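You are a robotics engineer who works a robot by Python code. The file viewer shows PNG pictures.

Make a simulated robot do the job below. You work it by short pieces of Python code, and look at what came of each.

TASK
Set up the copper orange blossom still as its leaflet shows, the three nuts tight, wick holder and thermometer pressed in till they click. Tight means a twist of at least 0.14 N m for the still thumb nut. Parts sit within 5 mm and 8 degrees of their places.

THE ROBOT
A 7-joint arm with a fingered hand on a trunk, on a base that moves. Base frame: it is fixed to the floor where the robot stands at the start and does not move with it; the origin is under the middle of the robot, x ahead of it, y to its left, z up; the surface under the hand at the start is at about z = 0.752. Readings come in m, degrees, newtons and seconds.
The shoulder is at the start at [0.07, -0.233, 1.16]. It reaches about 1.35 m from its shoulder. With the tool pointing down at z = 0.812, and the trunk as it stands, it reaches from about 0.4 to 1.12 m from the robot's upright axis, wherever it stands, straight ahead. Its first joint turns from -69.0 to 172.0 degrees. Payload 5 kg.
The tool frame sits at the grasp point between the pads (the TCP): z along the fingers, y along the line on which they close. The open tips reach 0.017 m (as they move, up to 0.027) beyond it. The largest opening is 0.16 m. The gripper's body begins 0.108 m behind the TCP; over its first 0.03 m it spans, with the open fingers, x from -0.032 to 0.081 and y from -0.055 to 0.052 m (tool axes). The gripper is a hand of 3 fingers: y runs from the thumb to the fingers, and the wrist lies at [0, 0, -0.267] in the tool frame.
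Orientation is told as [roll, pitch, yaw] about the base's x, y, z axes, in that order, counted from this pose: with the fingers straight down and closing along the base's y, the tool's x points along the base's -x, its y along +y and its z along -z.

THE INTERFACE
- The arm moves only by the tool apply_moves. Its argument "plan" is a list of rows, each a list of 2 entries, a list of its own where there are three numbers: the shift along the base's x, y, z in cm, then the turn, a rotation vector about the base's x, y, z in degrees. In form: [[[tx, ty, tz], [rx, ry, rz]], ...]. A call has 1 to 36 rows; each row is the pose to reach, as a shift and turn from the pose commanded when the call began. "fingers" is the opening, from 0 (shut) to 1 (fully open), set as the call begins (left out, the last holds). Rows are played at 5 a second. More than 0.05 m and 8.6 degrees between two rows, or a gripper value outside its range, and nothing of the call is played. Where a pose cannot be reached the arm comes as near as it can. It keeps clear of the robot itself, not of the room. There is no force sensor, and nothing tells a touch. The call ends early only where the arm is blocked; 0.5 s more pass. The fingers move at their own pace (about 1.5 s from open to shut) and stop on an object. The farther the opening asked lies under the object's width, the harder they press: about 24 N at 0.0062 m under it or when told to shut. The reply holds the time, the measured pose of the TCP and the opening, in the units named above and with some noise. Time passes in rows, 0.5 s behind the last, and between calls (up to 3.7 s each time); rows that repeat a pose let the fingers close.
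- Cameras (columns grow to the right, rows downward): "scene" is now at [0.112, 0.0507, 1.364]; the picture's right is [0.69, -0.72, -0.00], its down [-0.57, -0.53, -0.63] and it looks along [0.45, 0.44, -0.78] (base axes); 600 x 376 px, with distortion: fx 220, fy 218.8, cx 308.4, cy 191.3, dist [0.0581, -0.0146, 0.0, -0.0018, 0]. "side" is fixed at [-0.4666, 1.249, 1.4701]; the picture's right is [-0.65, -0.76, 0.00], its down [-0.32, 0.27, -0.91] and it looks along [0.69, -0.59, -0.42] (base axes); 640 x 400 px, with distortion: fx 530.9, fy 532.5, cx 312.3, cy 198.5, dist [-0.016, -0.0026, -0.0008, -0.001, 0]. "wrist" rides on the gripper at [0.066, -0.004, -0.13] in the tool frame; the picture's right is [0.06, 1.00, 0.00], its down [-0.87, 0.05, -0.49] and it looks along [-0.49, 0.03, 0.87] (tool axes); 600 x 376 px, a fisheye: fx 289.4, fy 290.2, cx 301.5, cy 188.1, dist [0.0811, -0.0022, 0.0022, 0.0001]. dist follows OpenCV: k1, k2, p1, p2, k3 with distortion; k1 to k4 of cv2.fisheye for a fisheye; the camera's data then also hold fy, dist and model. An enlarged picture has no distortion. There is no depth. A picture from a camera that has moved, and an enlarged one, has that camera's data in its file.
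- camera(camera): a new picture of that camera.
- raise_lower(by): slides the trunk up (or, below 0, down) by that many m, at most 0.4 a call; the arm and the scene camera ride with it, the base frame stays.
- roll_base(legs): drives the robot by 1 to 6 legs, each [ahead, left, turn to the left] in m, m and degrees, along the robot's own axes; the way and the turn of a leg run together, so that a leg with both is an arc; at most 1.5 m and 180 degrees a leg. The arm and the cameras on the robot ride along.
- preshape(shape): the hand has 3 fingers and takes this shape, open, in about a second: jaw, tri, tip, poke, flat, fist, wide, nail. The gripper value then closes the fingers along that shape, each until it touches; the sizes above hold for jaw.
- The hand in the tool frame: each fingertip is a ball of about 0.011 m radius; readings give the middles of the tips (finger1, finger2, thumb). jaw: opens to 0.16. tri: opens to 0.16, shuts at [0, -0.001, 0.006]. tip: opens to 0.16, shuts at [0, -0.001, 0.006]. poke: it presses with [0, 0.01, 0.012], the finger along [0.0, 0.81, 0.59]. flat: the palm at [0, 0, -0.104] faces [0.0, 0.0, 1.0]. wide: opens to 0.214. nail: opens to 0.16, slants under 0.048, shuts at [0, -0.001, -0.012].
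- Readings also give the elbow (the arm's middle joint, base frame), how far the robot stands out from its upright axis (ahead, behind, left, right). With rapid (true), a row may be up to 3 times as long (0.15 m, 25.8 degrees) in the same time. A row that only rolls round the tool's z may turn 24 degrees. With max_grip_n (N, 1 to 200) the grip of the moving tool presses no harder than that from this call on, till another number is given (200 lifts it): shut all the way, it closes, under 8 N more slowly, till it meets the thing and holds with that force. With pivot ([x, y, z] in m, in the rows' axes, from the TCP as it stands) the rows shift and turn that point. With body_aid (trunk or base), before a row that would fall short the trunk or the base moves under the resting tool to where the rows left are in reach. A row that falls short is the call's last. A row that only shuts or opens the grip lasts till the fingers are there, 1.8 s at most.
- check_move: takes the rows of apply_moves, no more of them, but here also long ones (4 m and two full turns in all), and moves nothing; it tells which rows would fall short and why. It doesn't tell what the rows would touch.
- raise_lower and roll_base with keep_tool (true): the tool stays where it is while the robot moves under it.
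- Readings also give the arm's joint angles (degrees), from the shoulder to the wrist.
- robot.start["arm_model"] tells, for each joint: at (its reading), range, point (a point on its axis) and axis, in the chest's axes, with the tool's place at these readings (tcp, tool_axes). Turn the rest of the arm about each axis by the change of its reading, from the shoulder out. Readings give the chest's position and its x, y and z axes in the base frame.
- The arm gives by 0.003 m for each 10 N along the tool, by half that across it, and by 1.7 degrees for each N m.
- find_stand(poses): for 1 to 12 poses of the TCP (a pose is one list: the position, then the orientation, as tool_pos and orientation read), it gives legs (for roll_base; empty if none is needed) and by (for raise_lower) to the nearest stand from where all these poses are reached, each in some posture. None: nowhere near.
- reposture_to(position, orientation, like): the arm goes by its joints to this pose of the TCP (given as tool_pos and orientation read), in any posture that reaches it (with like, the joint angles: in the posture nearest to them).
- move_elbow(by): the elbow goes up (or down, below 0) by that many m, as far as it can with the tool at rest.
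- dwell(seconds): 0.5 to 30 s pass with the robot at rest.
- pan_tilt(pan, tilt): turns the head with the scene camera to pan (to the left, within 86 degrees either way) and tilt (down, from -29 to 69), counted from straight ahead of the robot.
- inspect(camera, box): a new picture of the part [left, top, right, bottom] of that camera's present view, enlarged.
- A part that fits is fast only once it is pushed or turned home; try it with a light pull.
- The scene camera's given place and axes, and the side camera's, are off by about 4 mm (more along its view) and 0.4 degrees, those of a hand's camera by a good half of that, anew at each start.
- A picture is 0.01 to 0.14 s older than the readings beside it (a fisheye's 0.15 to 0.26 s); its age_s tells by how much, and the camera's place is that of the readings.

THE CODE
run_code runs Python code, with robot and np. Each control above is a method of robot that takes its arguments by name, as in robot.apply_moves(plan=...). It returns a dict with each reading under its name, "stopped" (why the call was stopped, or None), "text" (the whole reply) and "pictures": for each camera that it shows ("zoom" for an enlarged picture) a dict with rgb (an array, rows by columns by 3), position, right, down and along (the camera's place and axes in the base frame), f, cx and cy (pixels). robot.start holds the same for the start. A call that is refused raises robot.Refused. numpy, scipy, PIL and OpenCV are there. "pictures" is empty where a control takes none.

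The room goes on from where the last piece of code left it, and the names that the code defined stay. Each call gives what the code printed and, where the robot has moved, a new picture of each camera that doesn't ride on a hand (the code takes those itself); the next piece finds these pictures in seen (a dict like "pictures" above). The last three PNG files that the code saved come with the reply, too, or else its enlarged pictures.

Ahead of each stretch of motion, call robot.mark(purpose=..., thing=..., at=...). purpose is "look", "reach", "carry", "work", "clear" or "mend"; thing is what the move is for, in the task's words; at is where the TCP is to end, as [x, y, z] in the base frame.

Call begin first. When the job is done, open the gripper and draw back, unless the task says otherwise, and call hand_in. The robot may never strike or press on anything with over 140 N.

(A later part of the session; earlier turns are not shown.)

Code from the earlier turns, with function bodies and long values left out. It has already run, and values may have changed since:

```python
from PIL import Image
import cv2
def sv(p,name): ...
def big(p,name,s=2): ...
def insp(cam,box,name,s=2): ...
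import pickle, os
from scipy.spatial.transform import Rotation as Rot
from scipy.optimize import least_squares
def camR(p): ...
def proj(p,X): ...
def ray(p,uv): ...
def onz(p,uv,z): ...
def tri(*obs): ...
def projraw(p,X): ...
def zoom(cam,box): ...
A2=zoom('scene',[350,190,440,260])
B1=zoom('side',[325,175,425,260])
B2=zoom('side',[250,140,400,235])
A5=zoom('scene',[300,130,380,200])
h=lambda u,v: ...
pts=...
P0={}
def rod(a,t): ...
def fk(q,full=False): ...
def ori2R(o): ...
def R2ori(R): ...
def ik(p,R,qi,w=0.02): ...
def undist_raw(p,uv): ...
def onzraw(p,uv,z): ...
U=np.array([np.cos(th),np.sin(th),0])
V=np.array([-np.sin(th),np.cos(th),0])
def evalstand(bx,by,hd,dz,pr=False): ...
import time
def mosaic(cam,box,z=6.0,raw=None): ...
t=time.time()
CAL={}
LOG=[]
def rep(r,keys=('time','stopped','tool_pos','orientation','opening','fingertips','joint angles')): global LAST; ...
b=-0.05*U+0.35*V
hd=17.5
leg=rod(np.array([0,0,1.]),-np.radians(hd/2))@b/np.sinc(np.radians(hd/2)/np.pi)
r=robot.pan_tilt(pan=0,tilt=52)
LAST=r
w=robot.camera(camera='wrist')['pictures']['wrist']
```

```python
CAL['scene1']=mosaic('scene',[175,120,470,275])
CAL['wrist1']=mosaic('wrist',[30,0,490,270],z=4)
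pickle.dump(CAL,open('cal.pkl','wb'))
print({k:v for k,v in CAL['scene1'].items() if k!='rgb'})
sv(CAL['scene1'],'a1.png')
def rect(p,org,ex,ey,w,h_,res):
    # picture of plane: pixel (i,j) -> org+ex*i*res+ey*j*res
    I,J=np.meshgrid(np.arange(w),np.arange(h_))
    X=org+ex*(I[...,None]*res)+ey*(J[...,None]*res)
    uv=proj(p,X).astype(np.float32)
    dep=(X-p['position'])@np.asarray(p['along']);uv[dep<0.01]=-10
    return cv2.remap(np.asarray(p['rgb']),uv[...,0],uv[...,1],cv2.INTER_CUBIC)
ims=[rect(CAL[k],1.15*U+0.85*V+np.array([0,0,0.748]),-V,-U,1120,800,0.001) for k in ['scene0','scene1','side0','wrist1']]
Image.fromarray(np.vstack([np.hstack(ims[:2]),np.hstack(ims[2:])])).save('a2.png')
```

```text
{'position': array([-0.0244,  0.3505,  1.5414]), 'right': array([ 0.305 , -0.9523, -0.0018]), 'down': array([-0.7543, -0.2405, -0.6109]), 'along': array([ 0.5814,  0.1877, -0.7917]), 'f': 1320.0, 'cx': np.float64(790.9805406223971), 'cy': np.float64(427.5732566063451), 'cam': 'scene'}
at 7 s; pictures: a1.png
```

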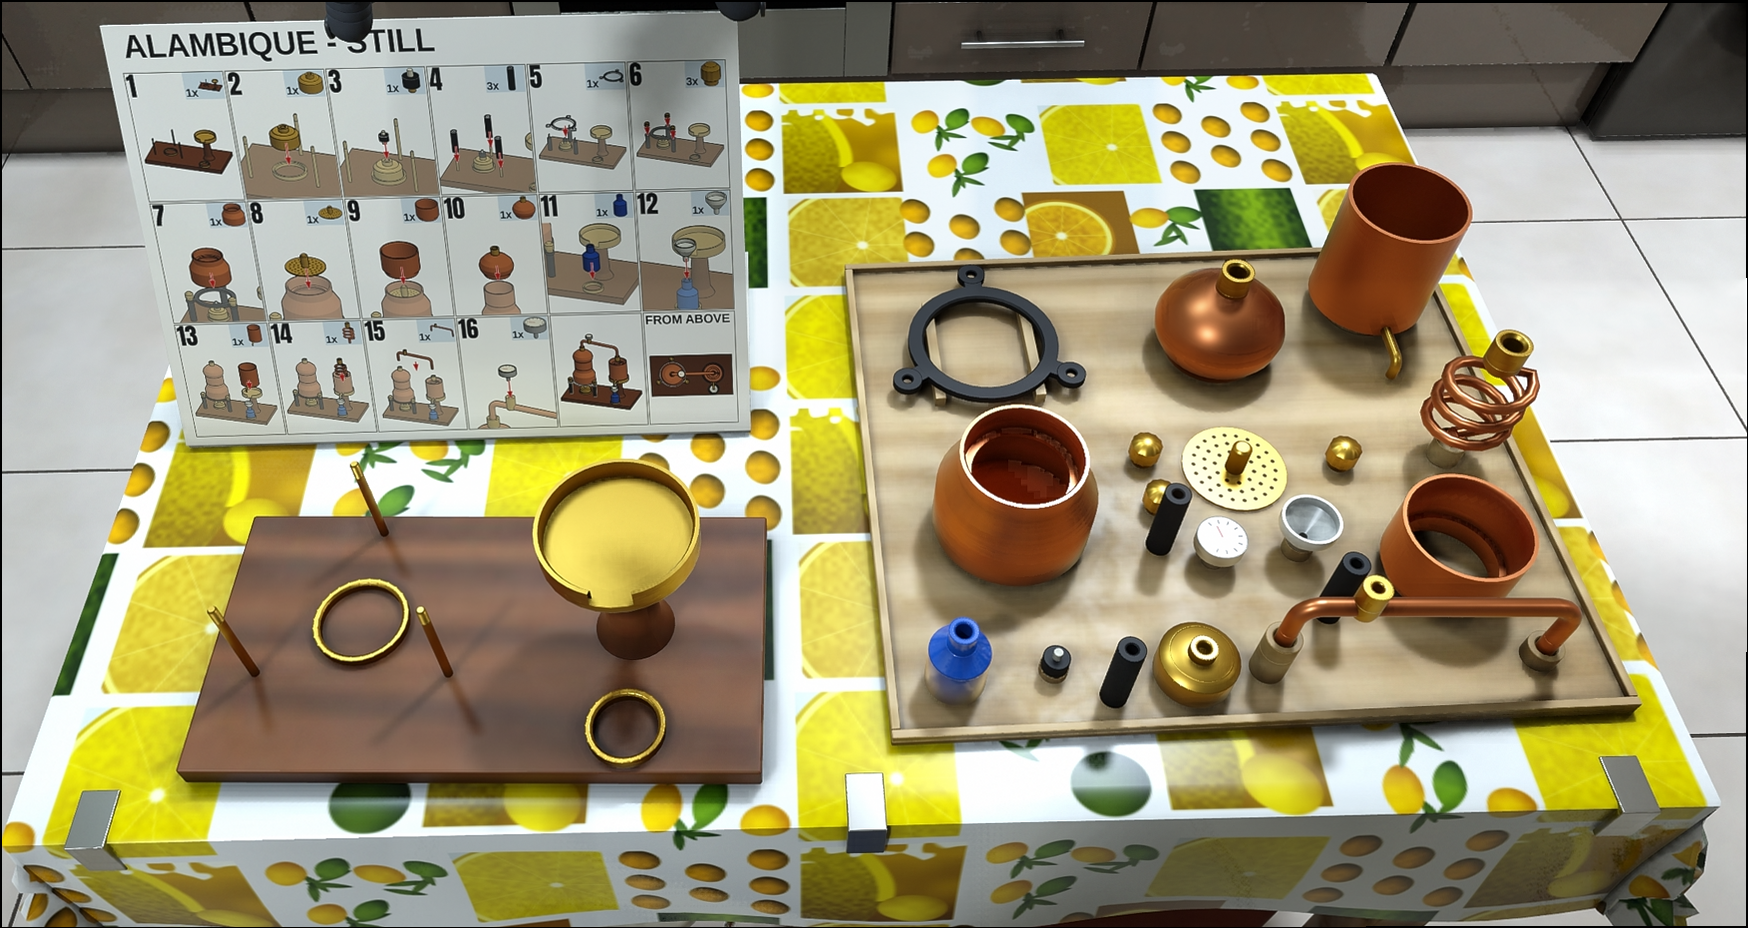

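View /workdir/runs/start0/a2.png

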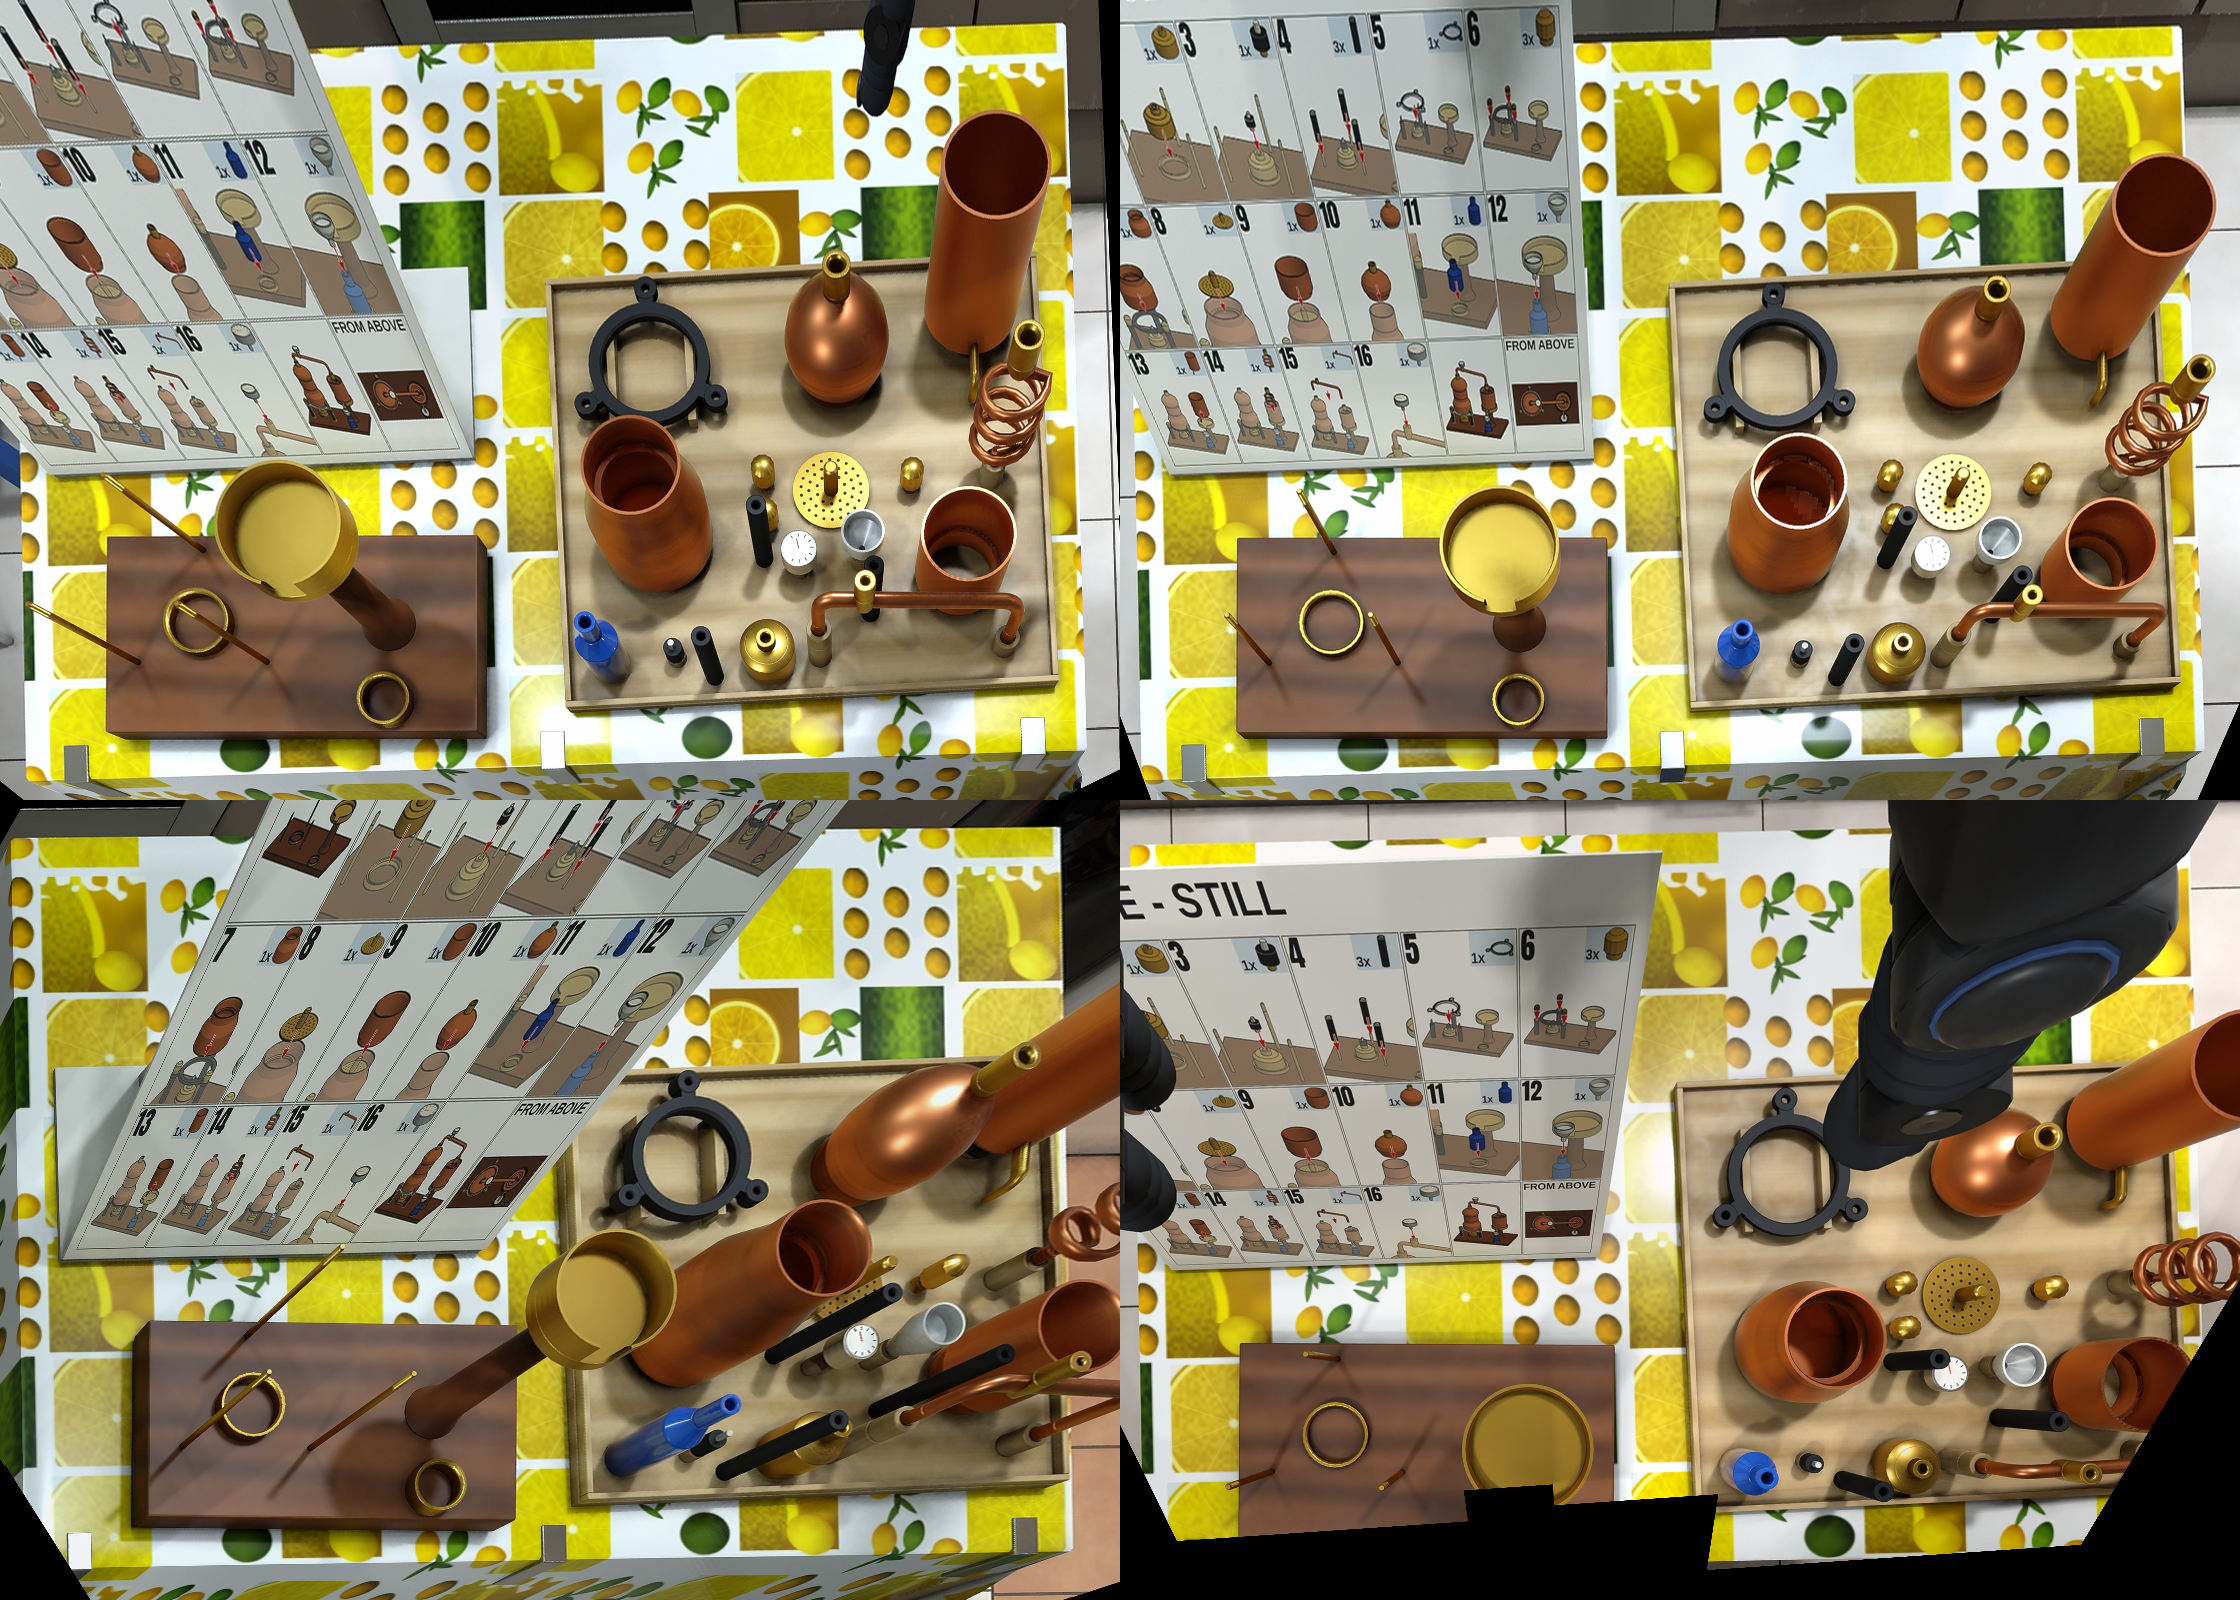

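```python
ERR={'scene':np.zeros(6),'side':np.zeros(6),'wrist':np.zeros(6)}
def fix(p,E=None):
    E=ERR if E is None else E
    e=E[p['cam']];R=camR(p);u,_,vt=np.linalg.svd(R);R=u@vt
    R2=Rot.from_rotvec(e[3:]).as_matrix()@R
    o=dict(p);o.update(position=np.asarray(p['position'])+R.T@e[:3],right=R2[0],down=R2[1],along=R2[2]);return o
ZT=0.748
# leaflet plane from three corners
s0,s1=CAL['scene0'],CAL['scene1']
L=[tri((s0,a),(s1,b))[0] for a,b in [((394,290),(187,446)),((888,432),(751,431)),((809,277),(646,315)),((412,36),(156,206))]]
print(L)
def plane_frame(L):
    L=np.array(L);c=L.mean(0);n=np.linalg.svd(L-c)[2][2];n*=np.sign(n[2]);ex=np.cross([0,0,1],n);ex/=np.linalg.norm(ex);ey=np.cross(ex,n);return c,ex,ey,n
lc,lex,ley,ln=plane_frame(L);print(lc,lex,ley,ln)
ANCH=[]
def add_anchors(refname,org,ex,ey,w,h_,res,kind,maskf=None,n=250,md=14):
    im=rect(fix(CAL[refname]),org,ex,ey,w,h_,res);g=im[...,2] if kind=='table' else cv2.cvtColor(im,cv2.COLOR_RGB2GRAY)
    m=np.full(g.shape,255,np.uint8)
    if maskf is not None:
        I,J=np.meshgrid(np.arange(w),np.arange(h_));m=(maskf(org+ex*(I[...,None]*res)+ey*(J[...,None]*res))*255).astype(np.uint8)
    c=cv2.goodFeaturesToTrack(g,n,0.03,md,mask=m,blockSize=15)[:,0]
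    for i,j in c:
        X=org+ex*i*res+ey*j*res
        ANCH.append(dict(X=X,ex=ex,ey=ey,kind=kind,ref=refname,uv=proj(fix(CAL[refname]),X)))
def tmask(X):
    u=X@U;v=X@V
    m=(u>0.40)&(u<1.10)&(v>-0.2)&(v<0.80)
    m&=~((u>0.405)&(u<0.625)&(v>0.35)&(v<0.75))
    m&=~((u>0.44)&(u<0.885)&(v>-0.215)&(v<0.305))
    return m
add_anchors('scene1',1.15*U+0.85*V+np.array([0,0,ZT]),-V,-U,1120,800,0.001,'table',lambda X:tmask(X)&~((X@U>0.675)&(X@V>0.37)))
add_anchors('side0',1.15*U+0.85*V+np.array([0,0,ZT]),-V,-U,1120,800,0.001,'table',lambda X:tmask(X)&(((X@U>0.6)&(X@V>0.62))|((X@U>0.88)&(X@V<0.1))|(X@U<0.45)),n=120)
add_anchors('scene1',lc-0.25*lex-0.25*ley,lex,ley,500,350,0.001,'leaf',n=150)
print(len(ANCH))
def match(p,srch=0.012,half=0.014,res=0.0005,thr=0.88):
    out={};pf=fix(p);n=int(half/res);s=int(srch/res);H,W=p['rgb'].shape[:2]
    for i,a in enumerate(ANCH):
        if a.get('bad'): continue
        X=a['X'];dep=(X-pf['position'])@pf['along']
        if dep<0.05: continue
        uv=proj(pf,X)
        if not(10<uv[0]<W-10 and 10<uv[1]<H-10): continue
        rf=fix(CAL[a['ref']]);o,d=ray(rf,a['uv']);nn=np.cross(a['ex'],a['ey']);Xr=o+d*((X-o)@nn)/(d@nn)
        T=rect(rf,Xr-(a['ex']+a['ey'])*n*res,a['ex'],a['ey'],2*n+1,2*n+1,res)
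        I=rect(pf,X-(a['ex']+a['ey'])*(n+s)*res,a['ex'],a['ey'],2*(n+s)+1,2*(n+s)+1,res)
        T=cv2.GaussianBlur(T,(0,0),1.2);I=cv2.GaussianBlur(I,(0,0),1.2)
        C=cv2.matchTemplate(I,T,cv2.TM_CCOEFF_NORMED);j,k=np.unravel_index(C.argmax(),C.shape)
        if C[j,k]<(thr if a['kind']=='table' else thr-0.06) or j in(0,2*s) or k in(0,2*s): continue
        G=C[j-1:j+2,k-1:k+2];g=np.array([G[1,2]-G[1,0],G[2,1]-G[0,1]])/2
        Hs=np.array([[G[1,2]+G[1,0]-2*G[1,1],(G[2,2]+G[0,0]-G[0,2]-G[2,0])/4],[0,G[2,1]+G[0,1]-2*G[1,1]]]);Hs[1,0]=Hs[0,1]
        ev=np.linalg.eigvalsh(-Hs)
        if ev[0]<=0 or ev[0]<0.12*ev[1]: continue
        dd=-np.linalg.solve(Hs,g)
        out[i]=proj(pf,X+a['ex']*(k+dd[0]-s)*res+a['ey']*(j+dd[1]-s)*res)
    return out
OBS={k:match(p) for k,p in CAL.items()}
print({k:(len(v),sum(ANCH[i]['kind']=='leaf' for i in v)) for k,v in OBS.items()})
```

```text
[array([0.4065, 0.9712, 0.7405]), array([0.5456, 0.5658, 0.7517]), array([0.564 , 0.6517, 0.8285]), array([0.4943, 0.9858, 0.9034])]
[0.5026 0.7936 0.806 ] [ 0.3145 -0.9493  0.    ] [-0.4553 -0.1509 -0.8775] [-0.8329 -0.276   0.4796]
464
{'scene0': (283, 93), 'side0': (352, 127), 'wrist0': (88, 0), 'scene1': (388, 150), 'wrist1': (203, 102)}
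at 7 s; pictures: none, as the robot has not moved
```

```python
def ba(names=None,extra=False,verbose=True,pose_noise=False):
    global ZT
    names=names or list(CAL)
    cnt=np.zeros(len(ANCH),int)
    for k in names:
        for i in OBS[k]: cnt[i]+=1
    rows=[(vi,i,OBS[k][i]) for vi,k in enumerate(names) for i in OBS[k] if cnt[i]>=2]
    vi=np.array([r[0] for r in rows]);pi=np.array([r[1] for r in rows]);uv=np.array([r[2] for r in rows])
    tab=np.array([a['kind']=='table' for a in ANCH]);N=len(ANCH)
    dc=np.array([[(u[0]-CAL[names[v]]['cx'])/CAL[names[v]]['f'],(u[1]-CAL[names[v]]['cy'])/CAL[names[v]]['f'],1] for v,u in zip(vi,uv)]);dc/=np.linalg.norm(dc,axis=1)[:,None]
    W=np.ones(len(rows))
    def solve(x):
        E={'scene':x[0:6],'side':x[6:12],'wrist':x[12:18]};zt=x[18]
        ps=[fix(CAL[k],E) for k in names];O=np.array([p['position'] for p in ps]);Rs=np.array([camR(p) for p in ps])
        for j,k in enumerate(names):
            if extra and k in('scene0','wrist0'):
                Rz=rod(np.array([0,0,1.]),x[22]);O[j]=Rz@O[j]+x[19:22];Rs[j]=Rs[j]@Rz.T
            if pose_noise:
                e=x[23+6*j:29+6*j];O[j]=O[j]+e[:3];Rs[j]=Rs[j]@Rot.from_rotvec(e[3:]).as_matrix().T
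        d=np.einsum('ni,nij->nj',dc,Rs[vi]);o=O[vi]
        M=(np.eye(3)-d[:,:,None]*d[:,None,:])*W[:,None,None]
        A=np.zeros((N,3,3));b=np.zeros((N,3));np.add.at(A,pi,M);np.add.at(b,pi,np.einsum('nij,nj->ni',M,o))
        A[tab,2,2]+=3;b[tab,2]+=3*zt;A+=np.eye(3)*1e-9
        X=np.linalg.solve(A,b[...,None])[...,0]
        r=np.cross(X[pi]-o,d)
        return X,r,zt
    def f(x):
        X,r,zt=solve(x);ok=tab&(cnt>=2)
        pri=np.r_[x[0:3]/.004,x[3:6]/.007,x[6:9]/.004,x[9:12]/.007,x[12:15]/.002,x[15:18]/.004,x[19:22]/.003,x[22]/.004]
        if pose_noise: pri=np.r_[pri,(x[23:].reshape(-1,6)/np.array([1,1,1,2,2,2])/1e-4).ravel()]
        return np.r_[(r*np.sqrt(W)[:,None]).ravel()/.0004,(X[ok,2]-zt)*np.sqrt(3)/.0004,pri]
    x=np.r_[ERR['scene'],ERR['side'],ERR['wrist'],ZT,np.zeros(4+(6*len(names) if pose_noise else 0))]
    for it in range(5):
        s=least_squares(f,x,x_scale=1e-3,max_nfev=8);x=s.x
        X,r,zt=solve(x);e=np.linalg.norm(r,axis=1);sc=max(1.5*np.median(e),0.00015);W=1/(1+(e/sc)**2)
    sd=np.sqrt(np.diag(np.linalg.inv(s.jac.T@s.jac)))
    if verbose:
        for j,k in enumerate(['scene','side','wrist']): print(k,(x[6*j:6*j+3]*1e3).round(2),np.degrees(x[6*j+3:6*j+6]).round(3),'sd',(sd[6*j:6*j+3]*1e3).round(2),np.degrees(sd[6*j+3:6*j+6]).round(3))
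        print('zt',zt,sd[18],'stand',(x[19:22]*1e3).round(2),np.degrees(x[22]))
        print({k:round(float(np.median(e[vi==j]))*1e3,2) for j,k in enumerate(names)})
        if pose_noise: print((x[23:].reshape(-1,6)*1e3).round(2))
    return x,X,cnt
def accept(x,X,cnt):
    global ZT
    ERR.update(scene=x[0:6],side=x[6:12],wrist=x[12:18]);ZT=x[18]
    for i,a in enumerate(ANCH):
        if cnt[i]>=2 and np.linalg.norm(X[i]-a['X'])<0.02: a['X']=X[i]
_=ba(extra=True)
x,X,cnt=ba()
accept(x,X,cnt)
lf=np.array([a['X'] for i,a in enumerate(ANCH) if a['kind']=='leaf' and cnt[i]>=3]);lc,lex,ley,ln=plane_frame(lf);print(lc,ln,np.std((lf-lc)@ln))
```

```text
scene [-0.62 -0.89  4.66] [-0.412 -0.108 -0.352] sd [0.56 1.13 1.3 ] [0.017 0.075 0.087]
side [-1.32  1.25  0.46] [-0.241 -0.028  0.19 ] sd [2.06 1.7  2.32] [0.01  0.102 0.049]
wrist [ 0.92  0.51 -1.01] [ 0.221 -0.066 -0.084] sd [1.16 1.42 1.64] [0.03  0.062 0.097]
zt 0.7547721234733709 0.002238832491161341 stand [0.67 1.32 0.38] 0.004342685839907397
{'scene0': 0.05, 'side0': 0.05, 'wrist0': 0.12, 'scene1': 0.05, 'wrist1': 0.06}
scene [-0.61 -1.31  4.5 ] [-0.408 -0.228 -0.488] sd [0.38 1.05 1.28] [0.016 0.022 0.014]
side [-5.11  1.49 -0.3 ] [-0.244 -0.186  0.114] sd [0.47 1.53 0.74] [0.009 0.018 0.017]
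wrist [-0.57  1.72 -0.03] [ 0.229  0.026 -0.237] sd [0.29 0.86 1.42] [0.028 0.026 0.016]
zt 0.7531645153912623 0.0016410254963824292 stand [0. 0. 0.] 0.0
{'scene0': 0.05, 'side0': 0.05, 'wrist0': 0.11, 'scene1': 0.05, 'wrist1': 0.06}
[0.5468 0.7765 0.8728] [-0.8186 -0.2821  0.5003] 0.00017705664860567176
at 7 s; pictures: none, as the robot has not moved
```

```python
from PIL import ImageDraw
def circ(c,r,n=72,a0=0,a1=360,R=None):
    t=np.radians(np.linspace(a0,a1,n,endpoint=False));P=np.stack([np.cos(t),np.sin(t),0*t],1)*r
    if R is not None: P=P@R.T
    return np.asarray(c)+P
def smooth(p):
    if '_s' not in p: p['_s']=cv2.GaussianBlur(np.asarray(p['rgb']).astype(np.float32),(0,0),0.8)
    return p['_s']
def edges(p,uv,nrm,w):
    ts=np.arange(-w-1,w+1.01,0.25);S=(uv[:,None,:]+nrm[:,None,:]*ts[None,:,None]).astype(np.float32)
    I=cv2.remap(smooth(p),S[...,0],S[...,1],cv2.INTER_CUBIC)
    g=np.linalg.norm(I[:,8:]-I[:,:-8],axis=2)/2;tt=ts[4:-4]
    k=(g*np.exp(-0.5*(tt/(w*0.9))**2)).argmax(1);k=np.clip(k,1,len(tt)-2)
    for _ in range(3):
        a,b,c=[g[np.arange(len(k)),k+j] for j in(-1,0,1)];k=np.clip(k+(c>b)*1-((a>b)&~(c>b))*1,1,len(tt)-2)
    a,b,c=[g[np.arange(len(k)),k+j] for j in(-1,0,1)]
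    ok=(b>=a)&(b>=c)&(b>2.5);H,W=p['rgb'].shape[:2];ok&=(uv[:,0]>w+3)&(uv[:,0]<W-w-3)&(uv[:,1]>w+3)&(uv[:,1]<H-w-3)
    return tt[k]+0.25*np.clip(0.5*(a-c)/np.minimum(a-2*b+c,-1e-6),-1,1),ok,b
def fitmodel(ps,fn,x0,wins=(1.5,1.0,0.6,0.5),prior=None,verbose=False):
    # fn(x,p)-> (points Nx3, tangents Nx3); windows in mm
    x=np.array(x0,float);x00=x.copy()
    for wmm in wins:
        data=[]
        for p in ps:
            Pn,Tn=fn(x,p)
            if len(Pn)==0: continue
            uv=proj(p,Pn);tg=proj(p,Pn+Tn*1e-4)-uv;tg/=np.linalg.norm(tg,axis=1)[:,None];nr=np.stack([tg[:,1],-tg[:,0]],1)
            sc=p['f']/np.mean((Pn-p['position'])@p['along'])/1000
            t,ok,g=edges(p,uv,nr,max(1.5,wmm*sc));data.append((p,uv+nr*t[:,None],nr,ok,sc))
        def f(y):
            r=[(((proj(p,fn(y,p)[0])-q)*nr).sum(1)/sc)[ok] for p,q,nr,ok,sc in data]
            if prior is not None: r.append((y-x00)/np.asarray(prior)*0.1)
            return np.concatenate(r)
        s=least_squares(f,x,loss='cauchy',f_scale=max(0.12,wmm*0.2),x_scale=1e-3);x=s.x
    r=np.abs(s.fun)
    return x,(round(float(np.median(r)),3),round(float((r<0.25).mean()),2),len(r))
def circpts(c,r,n=60,a0=0,a1=360,R=None):
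    P=circ(c,r,n,a0,a1,R);T=circ([0,0,0],1,n,a0+90,a1+90,R);return P,T
def cat(L): return np.vstack([l[0] for l in L]),np.vstack([l[1] for l in L])
def fitcirc(ps,c,rs,wins=(1.5,1.0,0.6,0.5),prior=None):
    return fitmodel(ps,lambda x,p:cat([circpts(x[:3],r) for r in x[3:]]),np.r_[c,rs],wins,prior)
def profile(p,c,hw,z0,z1,res=0.0002,step=0.005,label=''):
    d=np.array(c,float)-p['position'];d[2]=0;d/=np.linalg.norm(d);ex=np.array([d[1],-d[0],0])
    w=int(2*hw/res)+1;h_=int((z1-z0)/res)+1
    im=Image.fromarray(rect(p,np.array([c[0],c[1],z1])-ex*hw,ex,np.array([0,0,-1.]),w,h_,res));dr=ImageDraw.Draw(im,'RGBA')
    for k in range(int(np.ceil(z0/step)),int(z1/step)+1):
        y=(z1-k*step)/res;dr.line([(0,y),(w,y)],fill=(0,255,255,110 if k%2==0 else 45))
        if k%2==0: dr.text((1,y-11),f'{k*step*1000:.0f}',fill=(255,0,255,255))
    for k in range(-int(hw/step),int(hw/step)+1):
        xx=(hw+k*step)/res;dr.line([(xx,0),(xx,h_)],fill=(0,255,255,110 if k%2==0 else 45))
        if k%2==0: dr.text((xx+1,h_-12),f'{k*step*1000:.0f}',fill=(255,0,255,255))
    dr.text((30,2),label,fill=(255,0,0,255));return im
def topview(p,c,hw,res=0.0002,step=0.005,label='',circles=(),ex=None):
    ex=-V if ex is None else ex;ey=np.cross(ex,[0,0,1.])
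    w=int(2*hw/res)+1
    im=Image.fromarray(rect(p,np.array(c,float)-(ex+ey)*hw,ex,ey,w,w,res));dr=ImageDraw.Draw(im,'RGBA')
    if step:
      for k in range(-int(hw/step),int(hw/step)+1):
        xx=(hw+k*step)/res;col=(0,255,255,130 if k==0 else 45);dr.line([(xx,0),(xx,w)],fill=col);dr.line([(0,xx),(w,xx)],fill=col)
    for r in circles:
        for t in np.radians(np.arange(0,360,6)):
            a,b=(hw+r*np.cos(t))/res,(hw+r*np.sin(t))/res;dr.ellipse([a-.7,b-.7,a+.7,b+.7],fill=(255,0,255,255))
    dr.text((2,2),label,fill=(255,0,0,255));return im
def sheet(ims,name,W=1800):
    rows=[[]];x=0
    for im in ims:
        if x+im.width>W and rows[-1]: rows.append([]);x=0
        rows[-1].append(im);x+=im.width+4
    H=sum(max(i.height for i in r)+4 for r in rows);out=Image.new('RGB',(max(sum(i.width+4 for i in r) for r in rows),H),'white');y=0
    for r in rows:
        x=0
        for i in r: out.paste(i,(x,y));x+=i.width+4
        y+=max(i.height for i in r)+4
    out.save(name)
def wc(p,cam): 
    p=dict(p);p['cam']=cam;return p
for nm,cam in dict(A1='scene',A2='scene',A3='scene',A4='scene',A5='scene',B1='side',B2='side',B3='side').items(): globals()[nm]['cam']=cam
pts['pot']=[(A5,h(447,449)),(B1,h(188,279))]
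pts['lug1']=[(A5,h(403,304)),(B2,h(240,709))]
pts['lug2']=[(A5,h(654,172)),(B2,h(83,570))]
pts['lug3']=[(A5,h(733,398)),(B2,h(430,570))]
pts['psock1']=[(A2,h(225,352)),(B1,h(754,306))]
pts['psock2']=[(A2,h(877,642)),(B1,h(952,181))]
pts['nut1']=[(CAL['scene0'],(1290,582)),(CAL['wrist0'],(1299,480))]
pts['nut2']=[(CAL['scene0'],(1275,634)),(CAL['wrist0'],(1297,287))]
for k,o in pts.items():
    X,e=tri(*[(fix(p),uv) for p,uv in o]);P0[k]=X;print(k,X,float(e[0]))
F={k:fix(p) for k,p in CAL.items()}
sd=F['side0']
sheet([profile(sd,P0[k],hw,0.745,z1,label=k) for k,hw,z1 in [('burner',.035,.805),('wick',.02,.795),('sp2',.02,.83),('nut3',.02,.79),('thermo',.025,.8),('funnel',.028,.81),('bottle',.028,.83),('sieve',.045,.79),('rodB',.015,.865),('ringL',.04,.8),('ringS',.035,.8),('lug1',.03,.79)]],'a1.png')
```

```text
bottle [0.3937 0.3724 0.8231] 0.05
wick [0.4188 0.3126 0.7839] 0.16
sp1 [0.4123 0.2719 0.8212] 0.01
sp2 [0.5374 0.2593 0.821 ] 0.03
sp3 [0.5159 0.144  0.821 ] 0.15
burner [0.4421 0.2246 0.7951] 0.32
thermo [0.5361 0.2219 0.7872] 0.04
funnel [0.5612 0.167  0.7975] 0.54
tsock [0.475  0.1415 0.8573] 0.12
column [0.5722 0.0715 0.8141] 0.49
nut3 [0.6451 0.1447 0.7837] 0.66
sieve [0.6189 0.2158 0.7861] 0.23
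onion [0.7331 0.245  0.8449] 0.2
cond [0.8132 0.1346 0.8719] 0.35
coil [0.6761 0.0702 0.8841] 0.48
rodA [0.258  0.8029 0.8537] 0.2
rodB [0.3788 0.7749 0.8535] 0.65
rodC [0.2946 0.6833 0.8537] 0.33
rodA0 [0.2578 0.8034 0.7737] 0.12
rodB0 [0.3792 0.7753 0.7736] 0.07
rodC0 [0.2938 0.684  0.7736] 0.01
ringL [0.3105 0.7541 0.7791] 0.23
ringS [0.2913 0.5598 0.7806] 0.05
dish [0.3622 0.5819 0.8892] 0.62
c1 [0.1858 0.8134 0.7724] 0.23
c2 [0.365  0.8685 0.7728] 0.28
c3 [0.4695 0.527  0.7725] 0.78
c4 [0.2907 0.4709 0.7714] 0.35
tray1 [0.3393 0.3997 0.7653] 1.0
pot [0.5222 0.3625 0.842 ] 0.22
lug1 [0.6203 0.4621 0.7745] 0.18
lug2 [0.7432 0.4404 0.7746] 0.21
lug3 [0.6624 0.3446 0.7748] 0.21
psock1 [0.4616 0.1794 0.7997] 0.5
psock2 [0.5225 0.0093 0.7723] 0.16
nut1 [0.6077 0.2798 0.7795] 0.62
nut2 [0.5682 0.2635 0.7814] 0.28
at 7 s; pictures: a1.png
```

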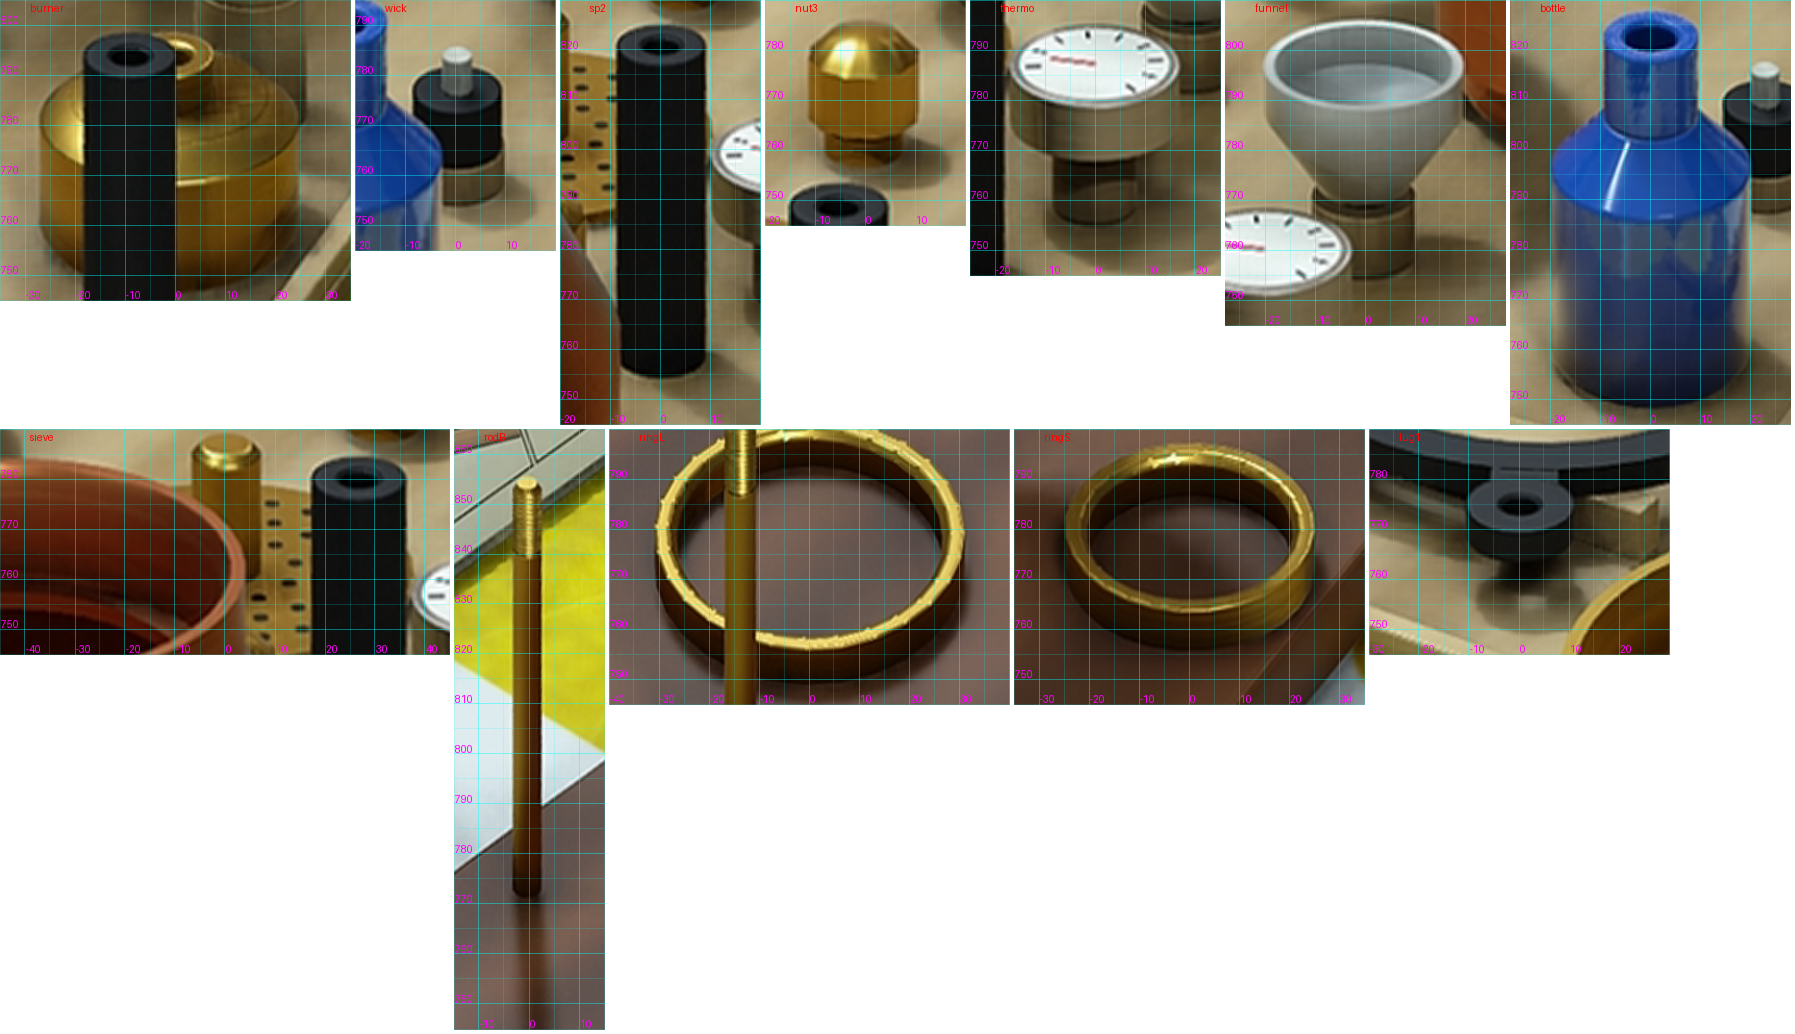

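```python
sheet([profile(sd,P0[k],hw,0.74,z1,res=0.00025,label=k) for k,hw,z1 in [('pot',.06,.865),('column',.05,.835),('onion',.055,.86),('cond',.085,.895),('coil',.04,.895),('dish',.06,.925),('tsock',.03,.87),('psock1',.025,.85),('psock2',.025,.85)]],'a1.png')
VS=list(F.values())
G={}
for k,rs in dict(sp1=[.009],sp2=[.009],sp3=[.009],bottle=[.009],burner=[.008],thermo=[.017],funnel=[.020,.0175],tsock=[.009],column=[.042,.0395],pot=[.040,.0375],onion=[.011],cond=[.042,.0395],coil=[.011],lug1=[.0105],lug2=[.0105],lug3=[.0105],ringL=[.031,.027],ringS=[.025,.021],dish=[.0485,.0445]).items():
    x,q=fitcirc(VS,P0[k],rs);G[k]=x;print(k,(x*1000).round(2),q)
sheet([topview(F['scene1'],G[k][:3],max(0.015,G[k][3]+.006),res=0.0002 if G[k][3]<.03 else .0003,label=k,circles=G[k][3:],step=0) for k in G],'a2.png')
```

```text
sp1 [412.36 271.93 821.32   8.73] (0.081, 0.86, 226)
sp2 [537.58 259.39 821.1    8.84] (0.117, 0.78, 266)
sp3 [516.06 144.15 821.17   8.77] (0.117, 0.83, 216)
bottle [393.44 372.74 823.19   9.35] (0.098, 0.82, 234)
burner [442.96 225.29 794.15   8.55] (0.158, 0.71, 198)
thermo [536.59 222.03 786.33  16.55] (0.115, 0.79, 240)
funnel [561.62 167.3  796.94  20.06  17.85] (0.101, 0.89, 521)
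tsock [475.51 141.42 856.7    8.64] (0.134, 0.73, 222)
column [571.91  72.58 814.99  42.52  39.83] (0.087, 0.84, 447)
pot [521.88 362.89 843.21  39.81  39.81] (0.067, 0.92, 472)
onion [733.7  244.9  844.71  11.86] (0.178, 0.63, 277)
cond [812.39 135.69 873.25  40.79  40.79] (0.076, 0.87, 580)
coil [676.76  70.19 883.82  11.93] (0.172, 0.67, 209)
lug1 [619.91 462.28 775.27  10.63] (0.199, 0.61, 224)
lug2 [743.05 439.99 775.09  10.81] (0.182, 0.57, 265)
lug3 [662.82 344.3  774.94  10.58] (0.142, 0.71, 285)
ringL [310.44 754.12 779.87  30.73  28.08] (0.136, 0.72, 449)
ringS [291.03 559.94 781.    24.78  21.98] (0.109, 0.83, 339)
dish [362.72 581.8  889.1   49.19  44.6 ] (0.18, 0.58, 240)
at 7 s; pictures: a1.png, a2.png
```

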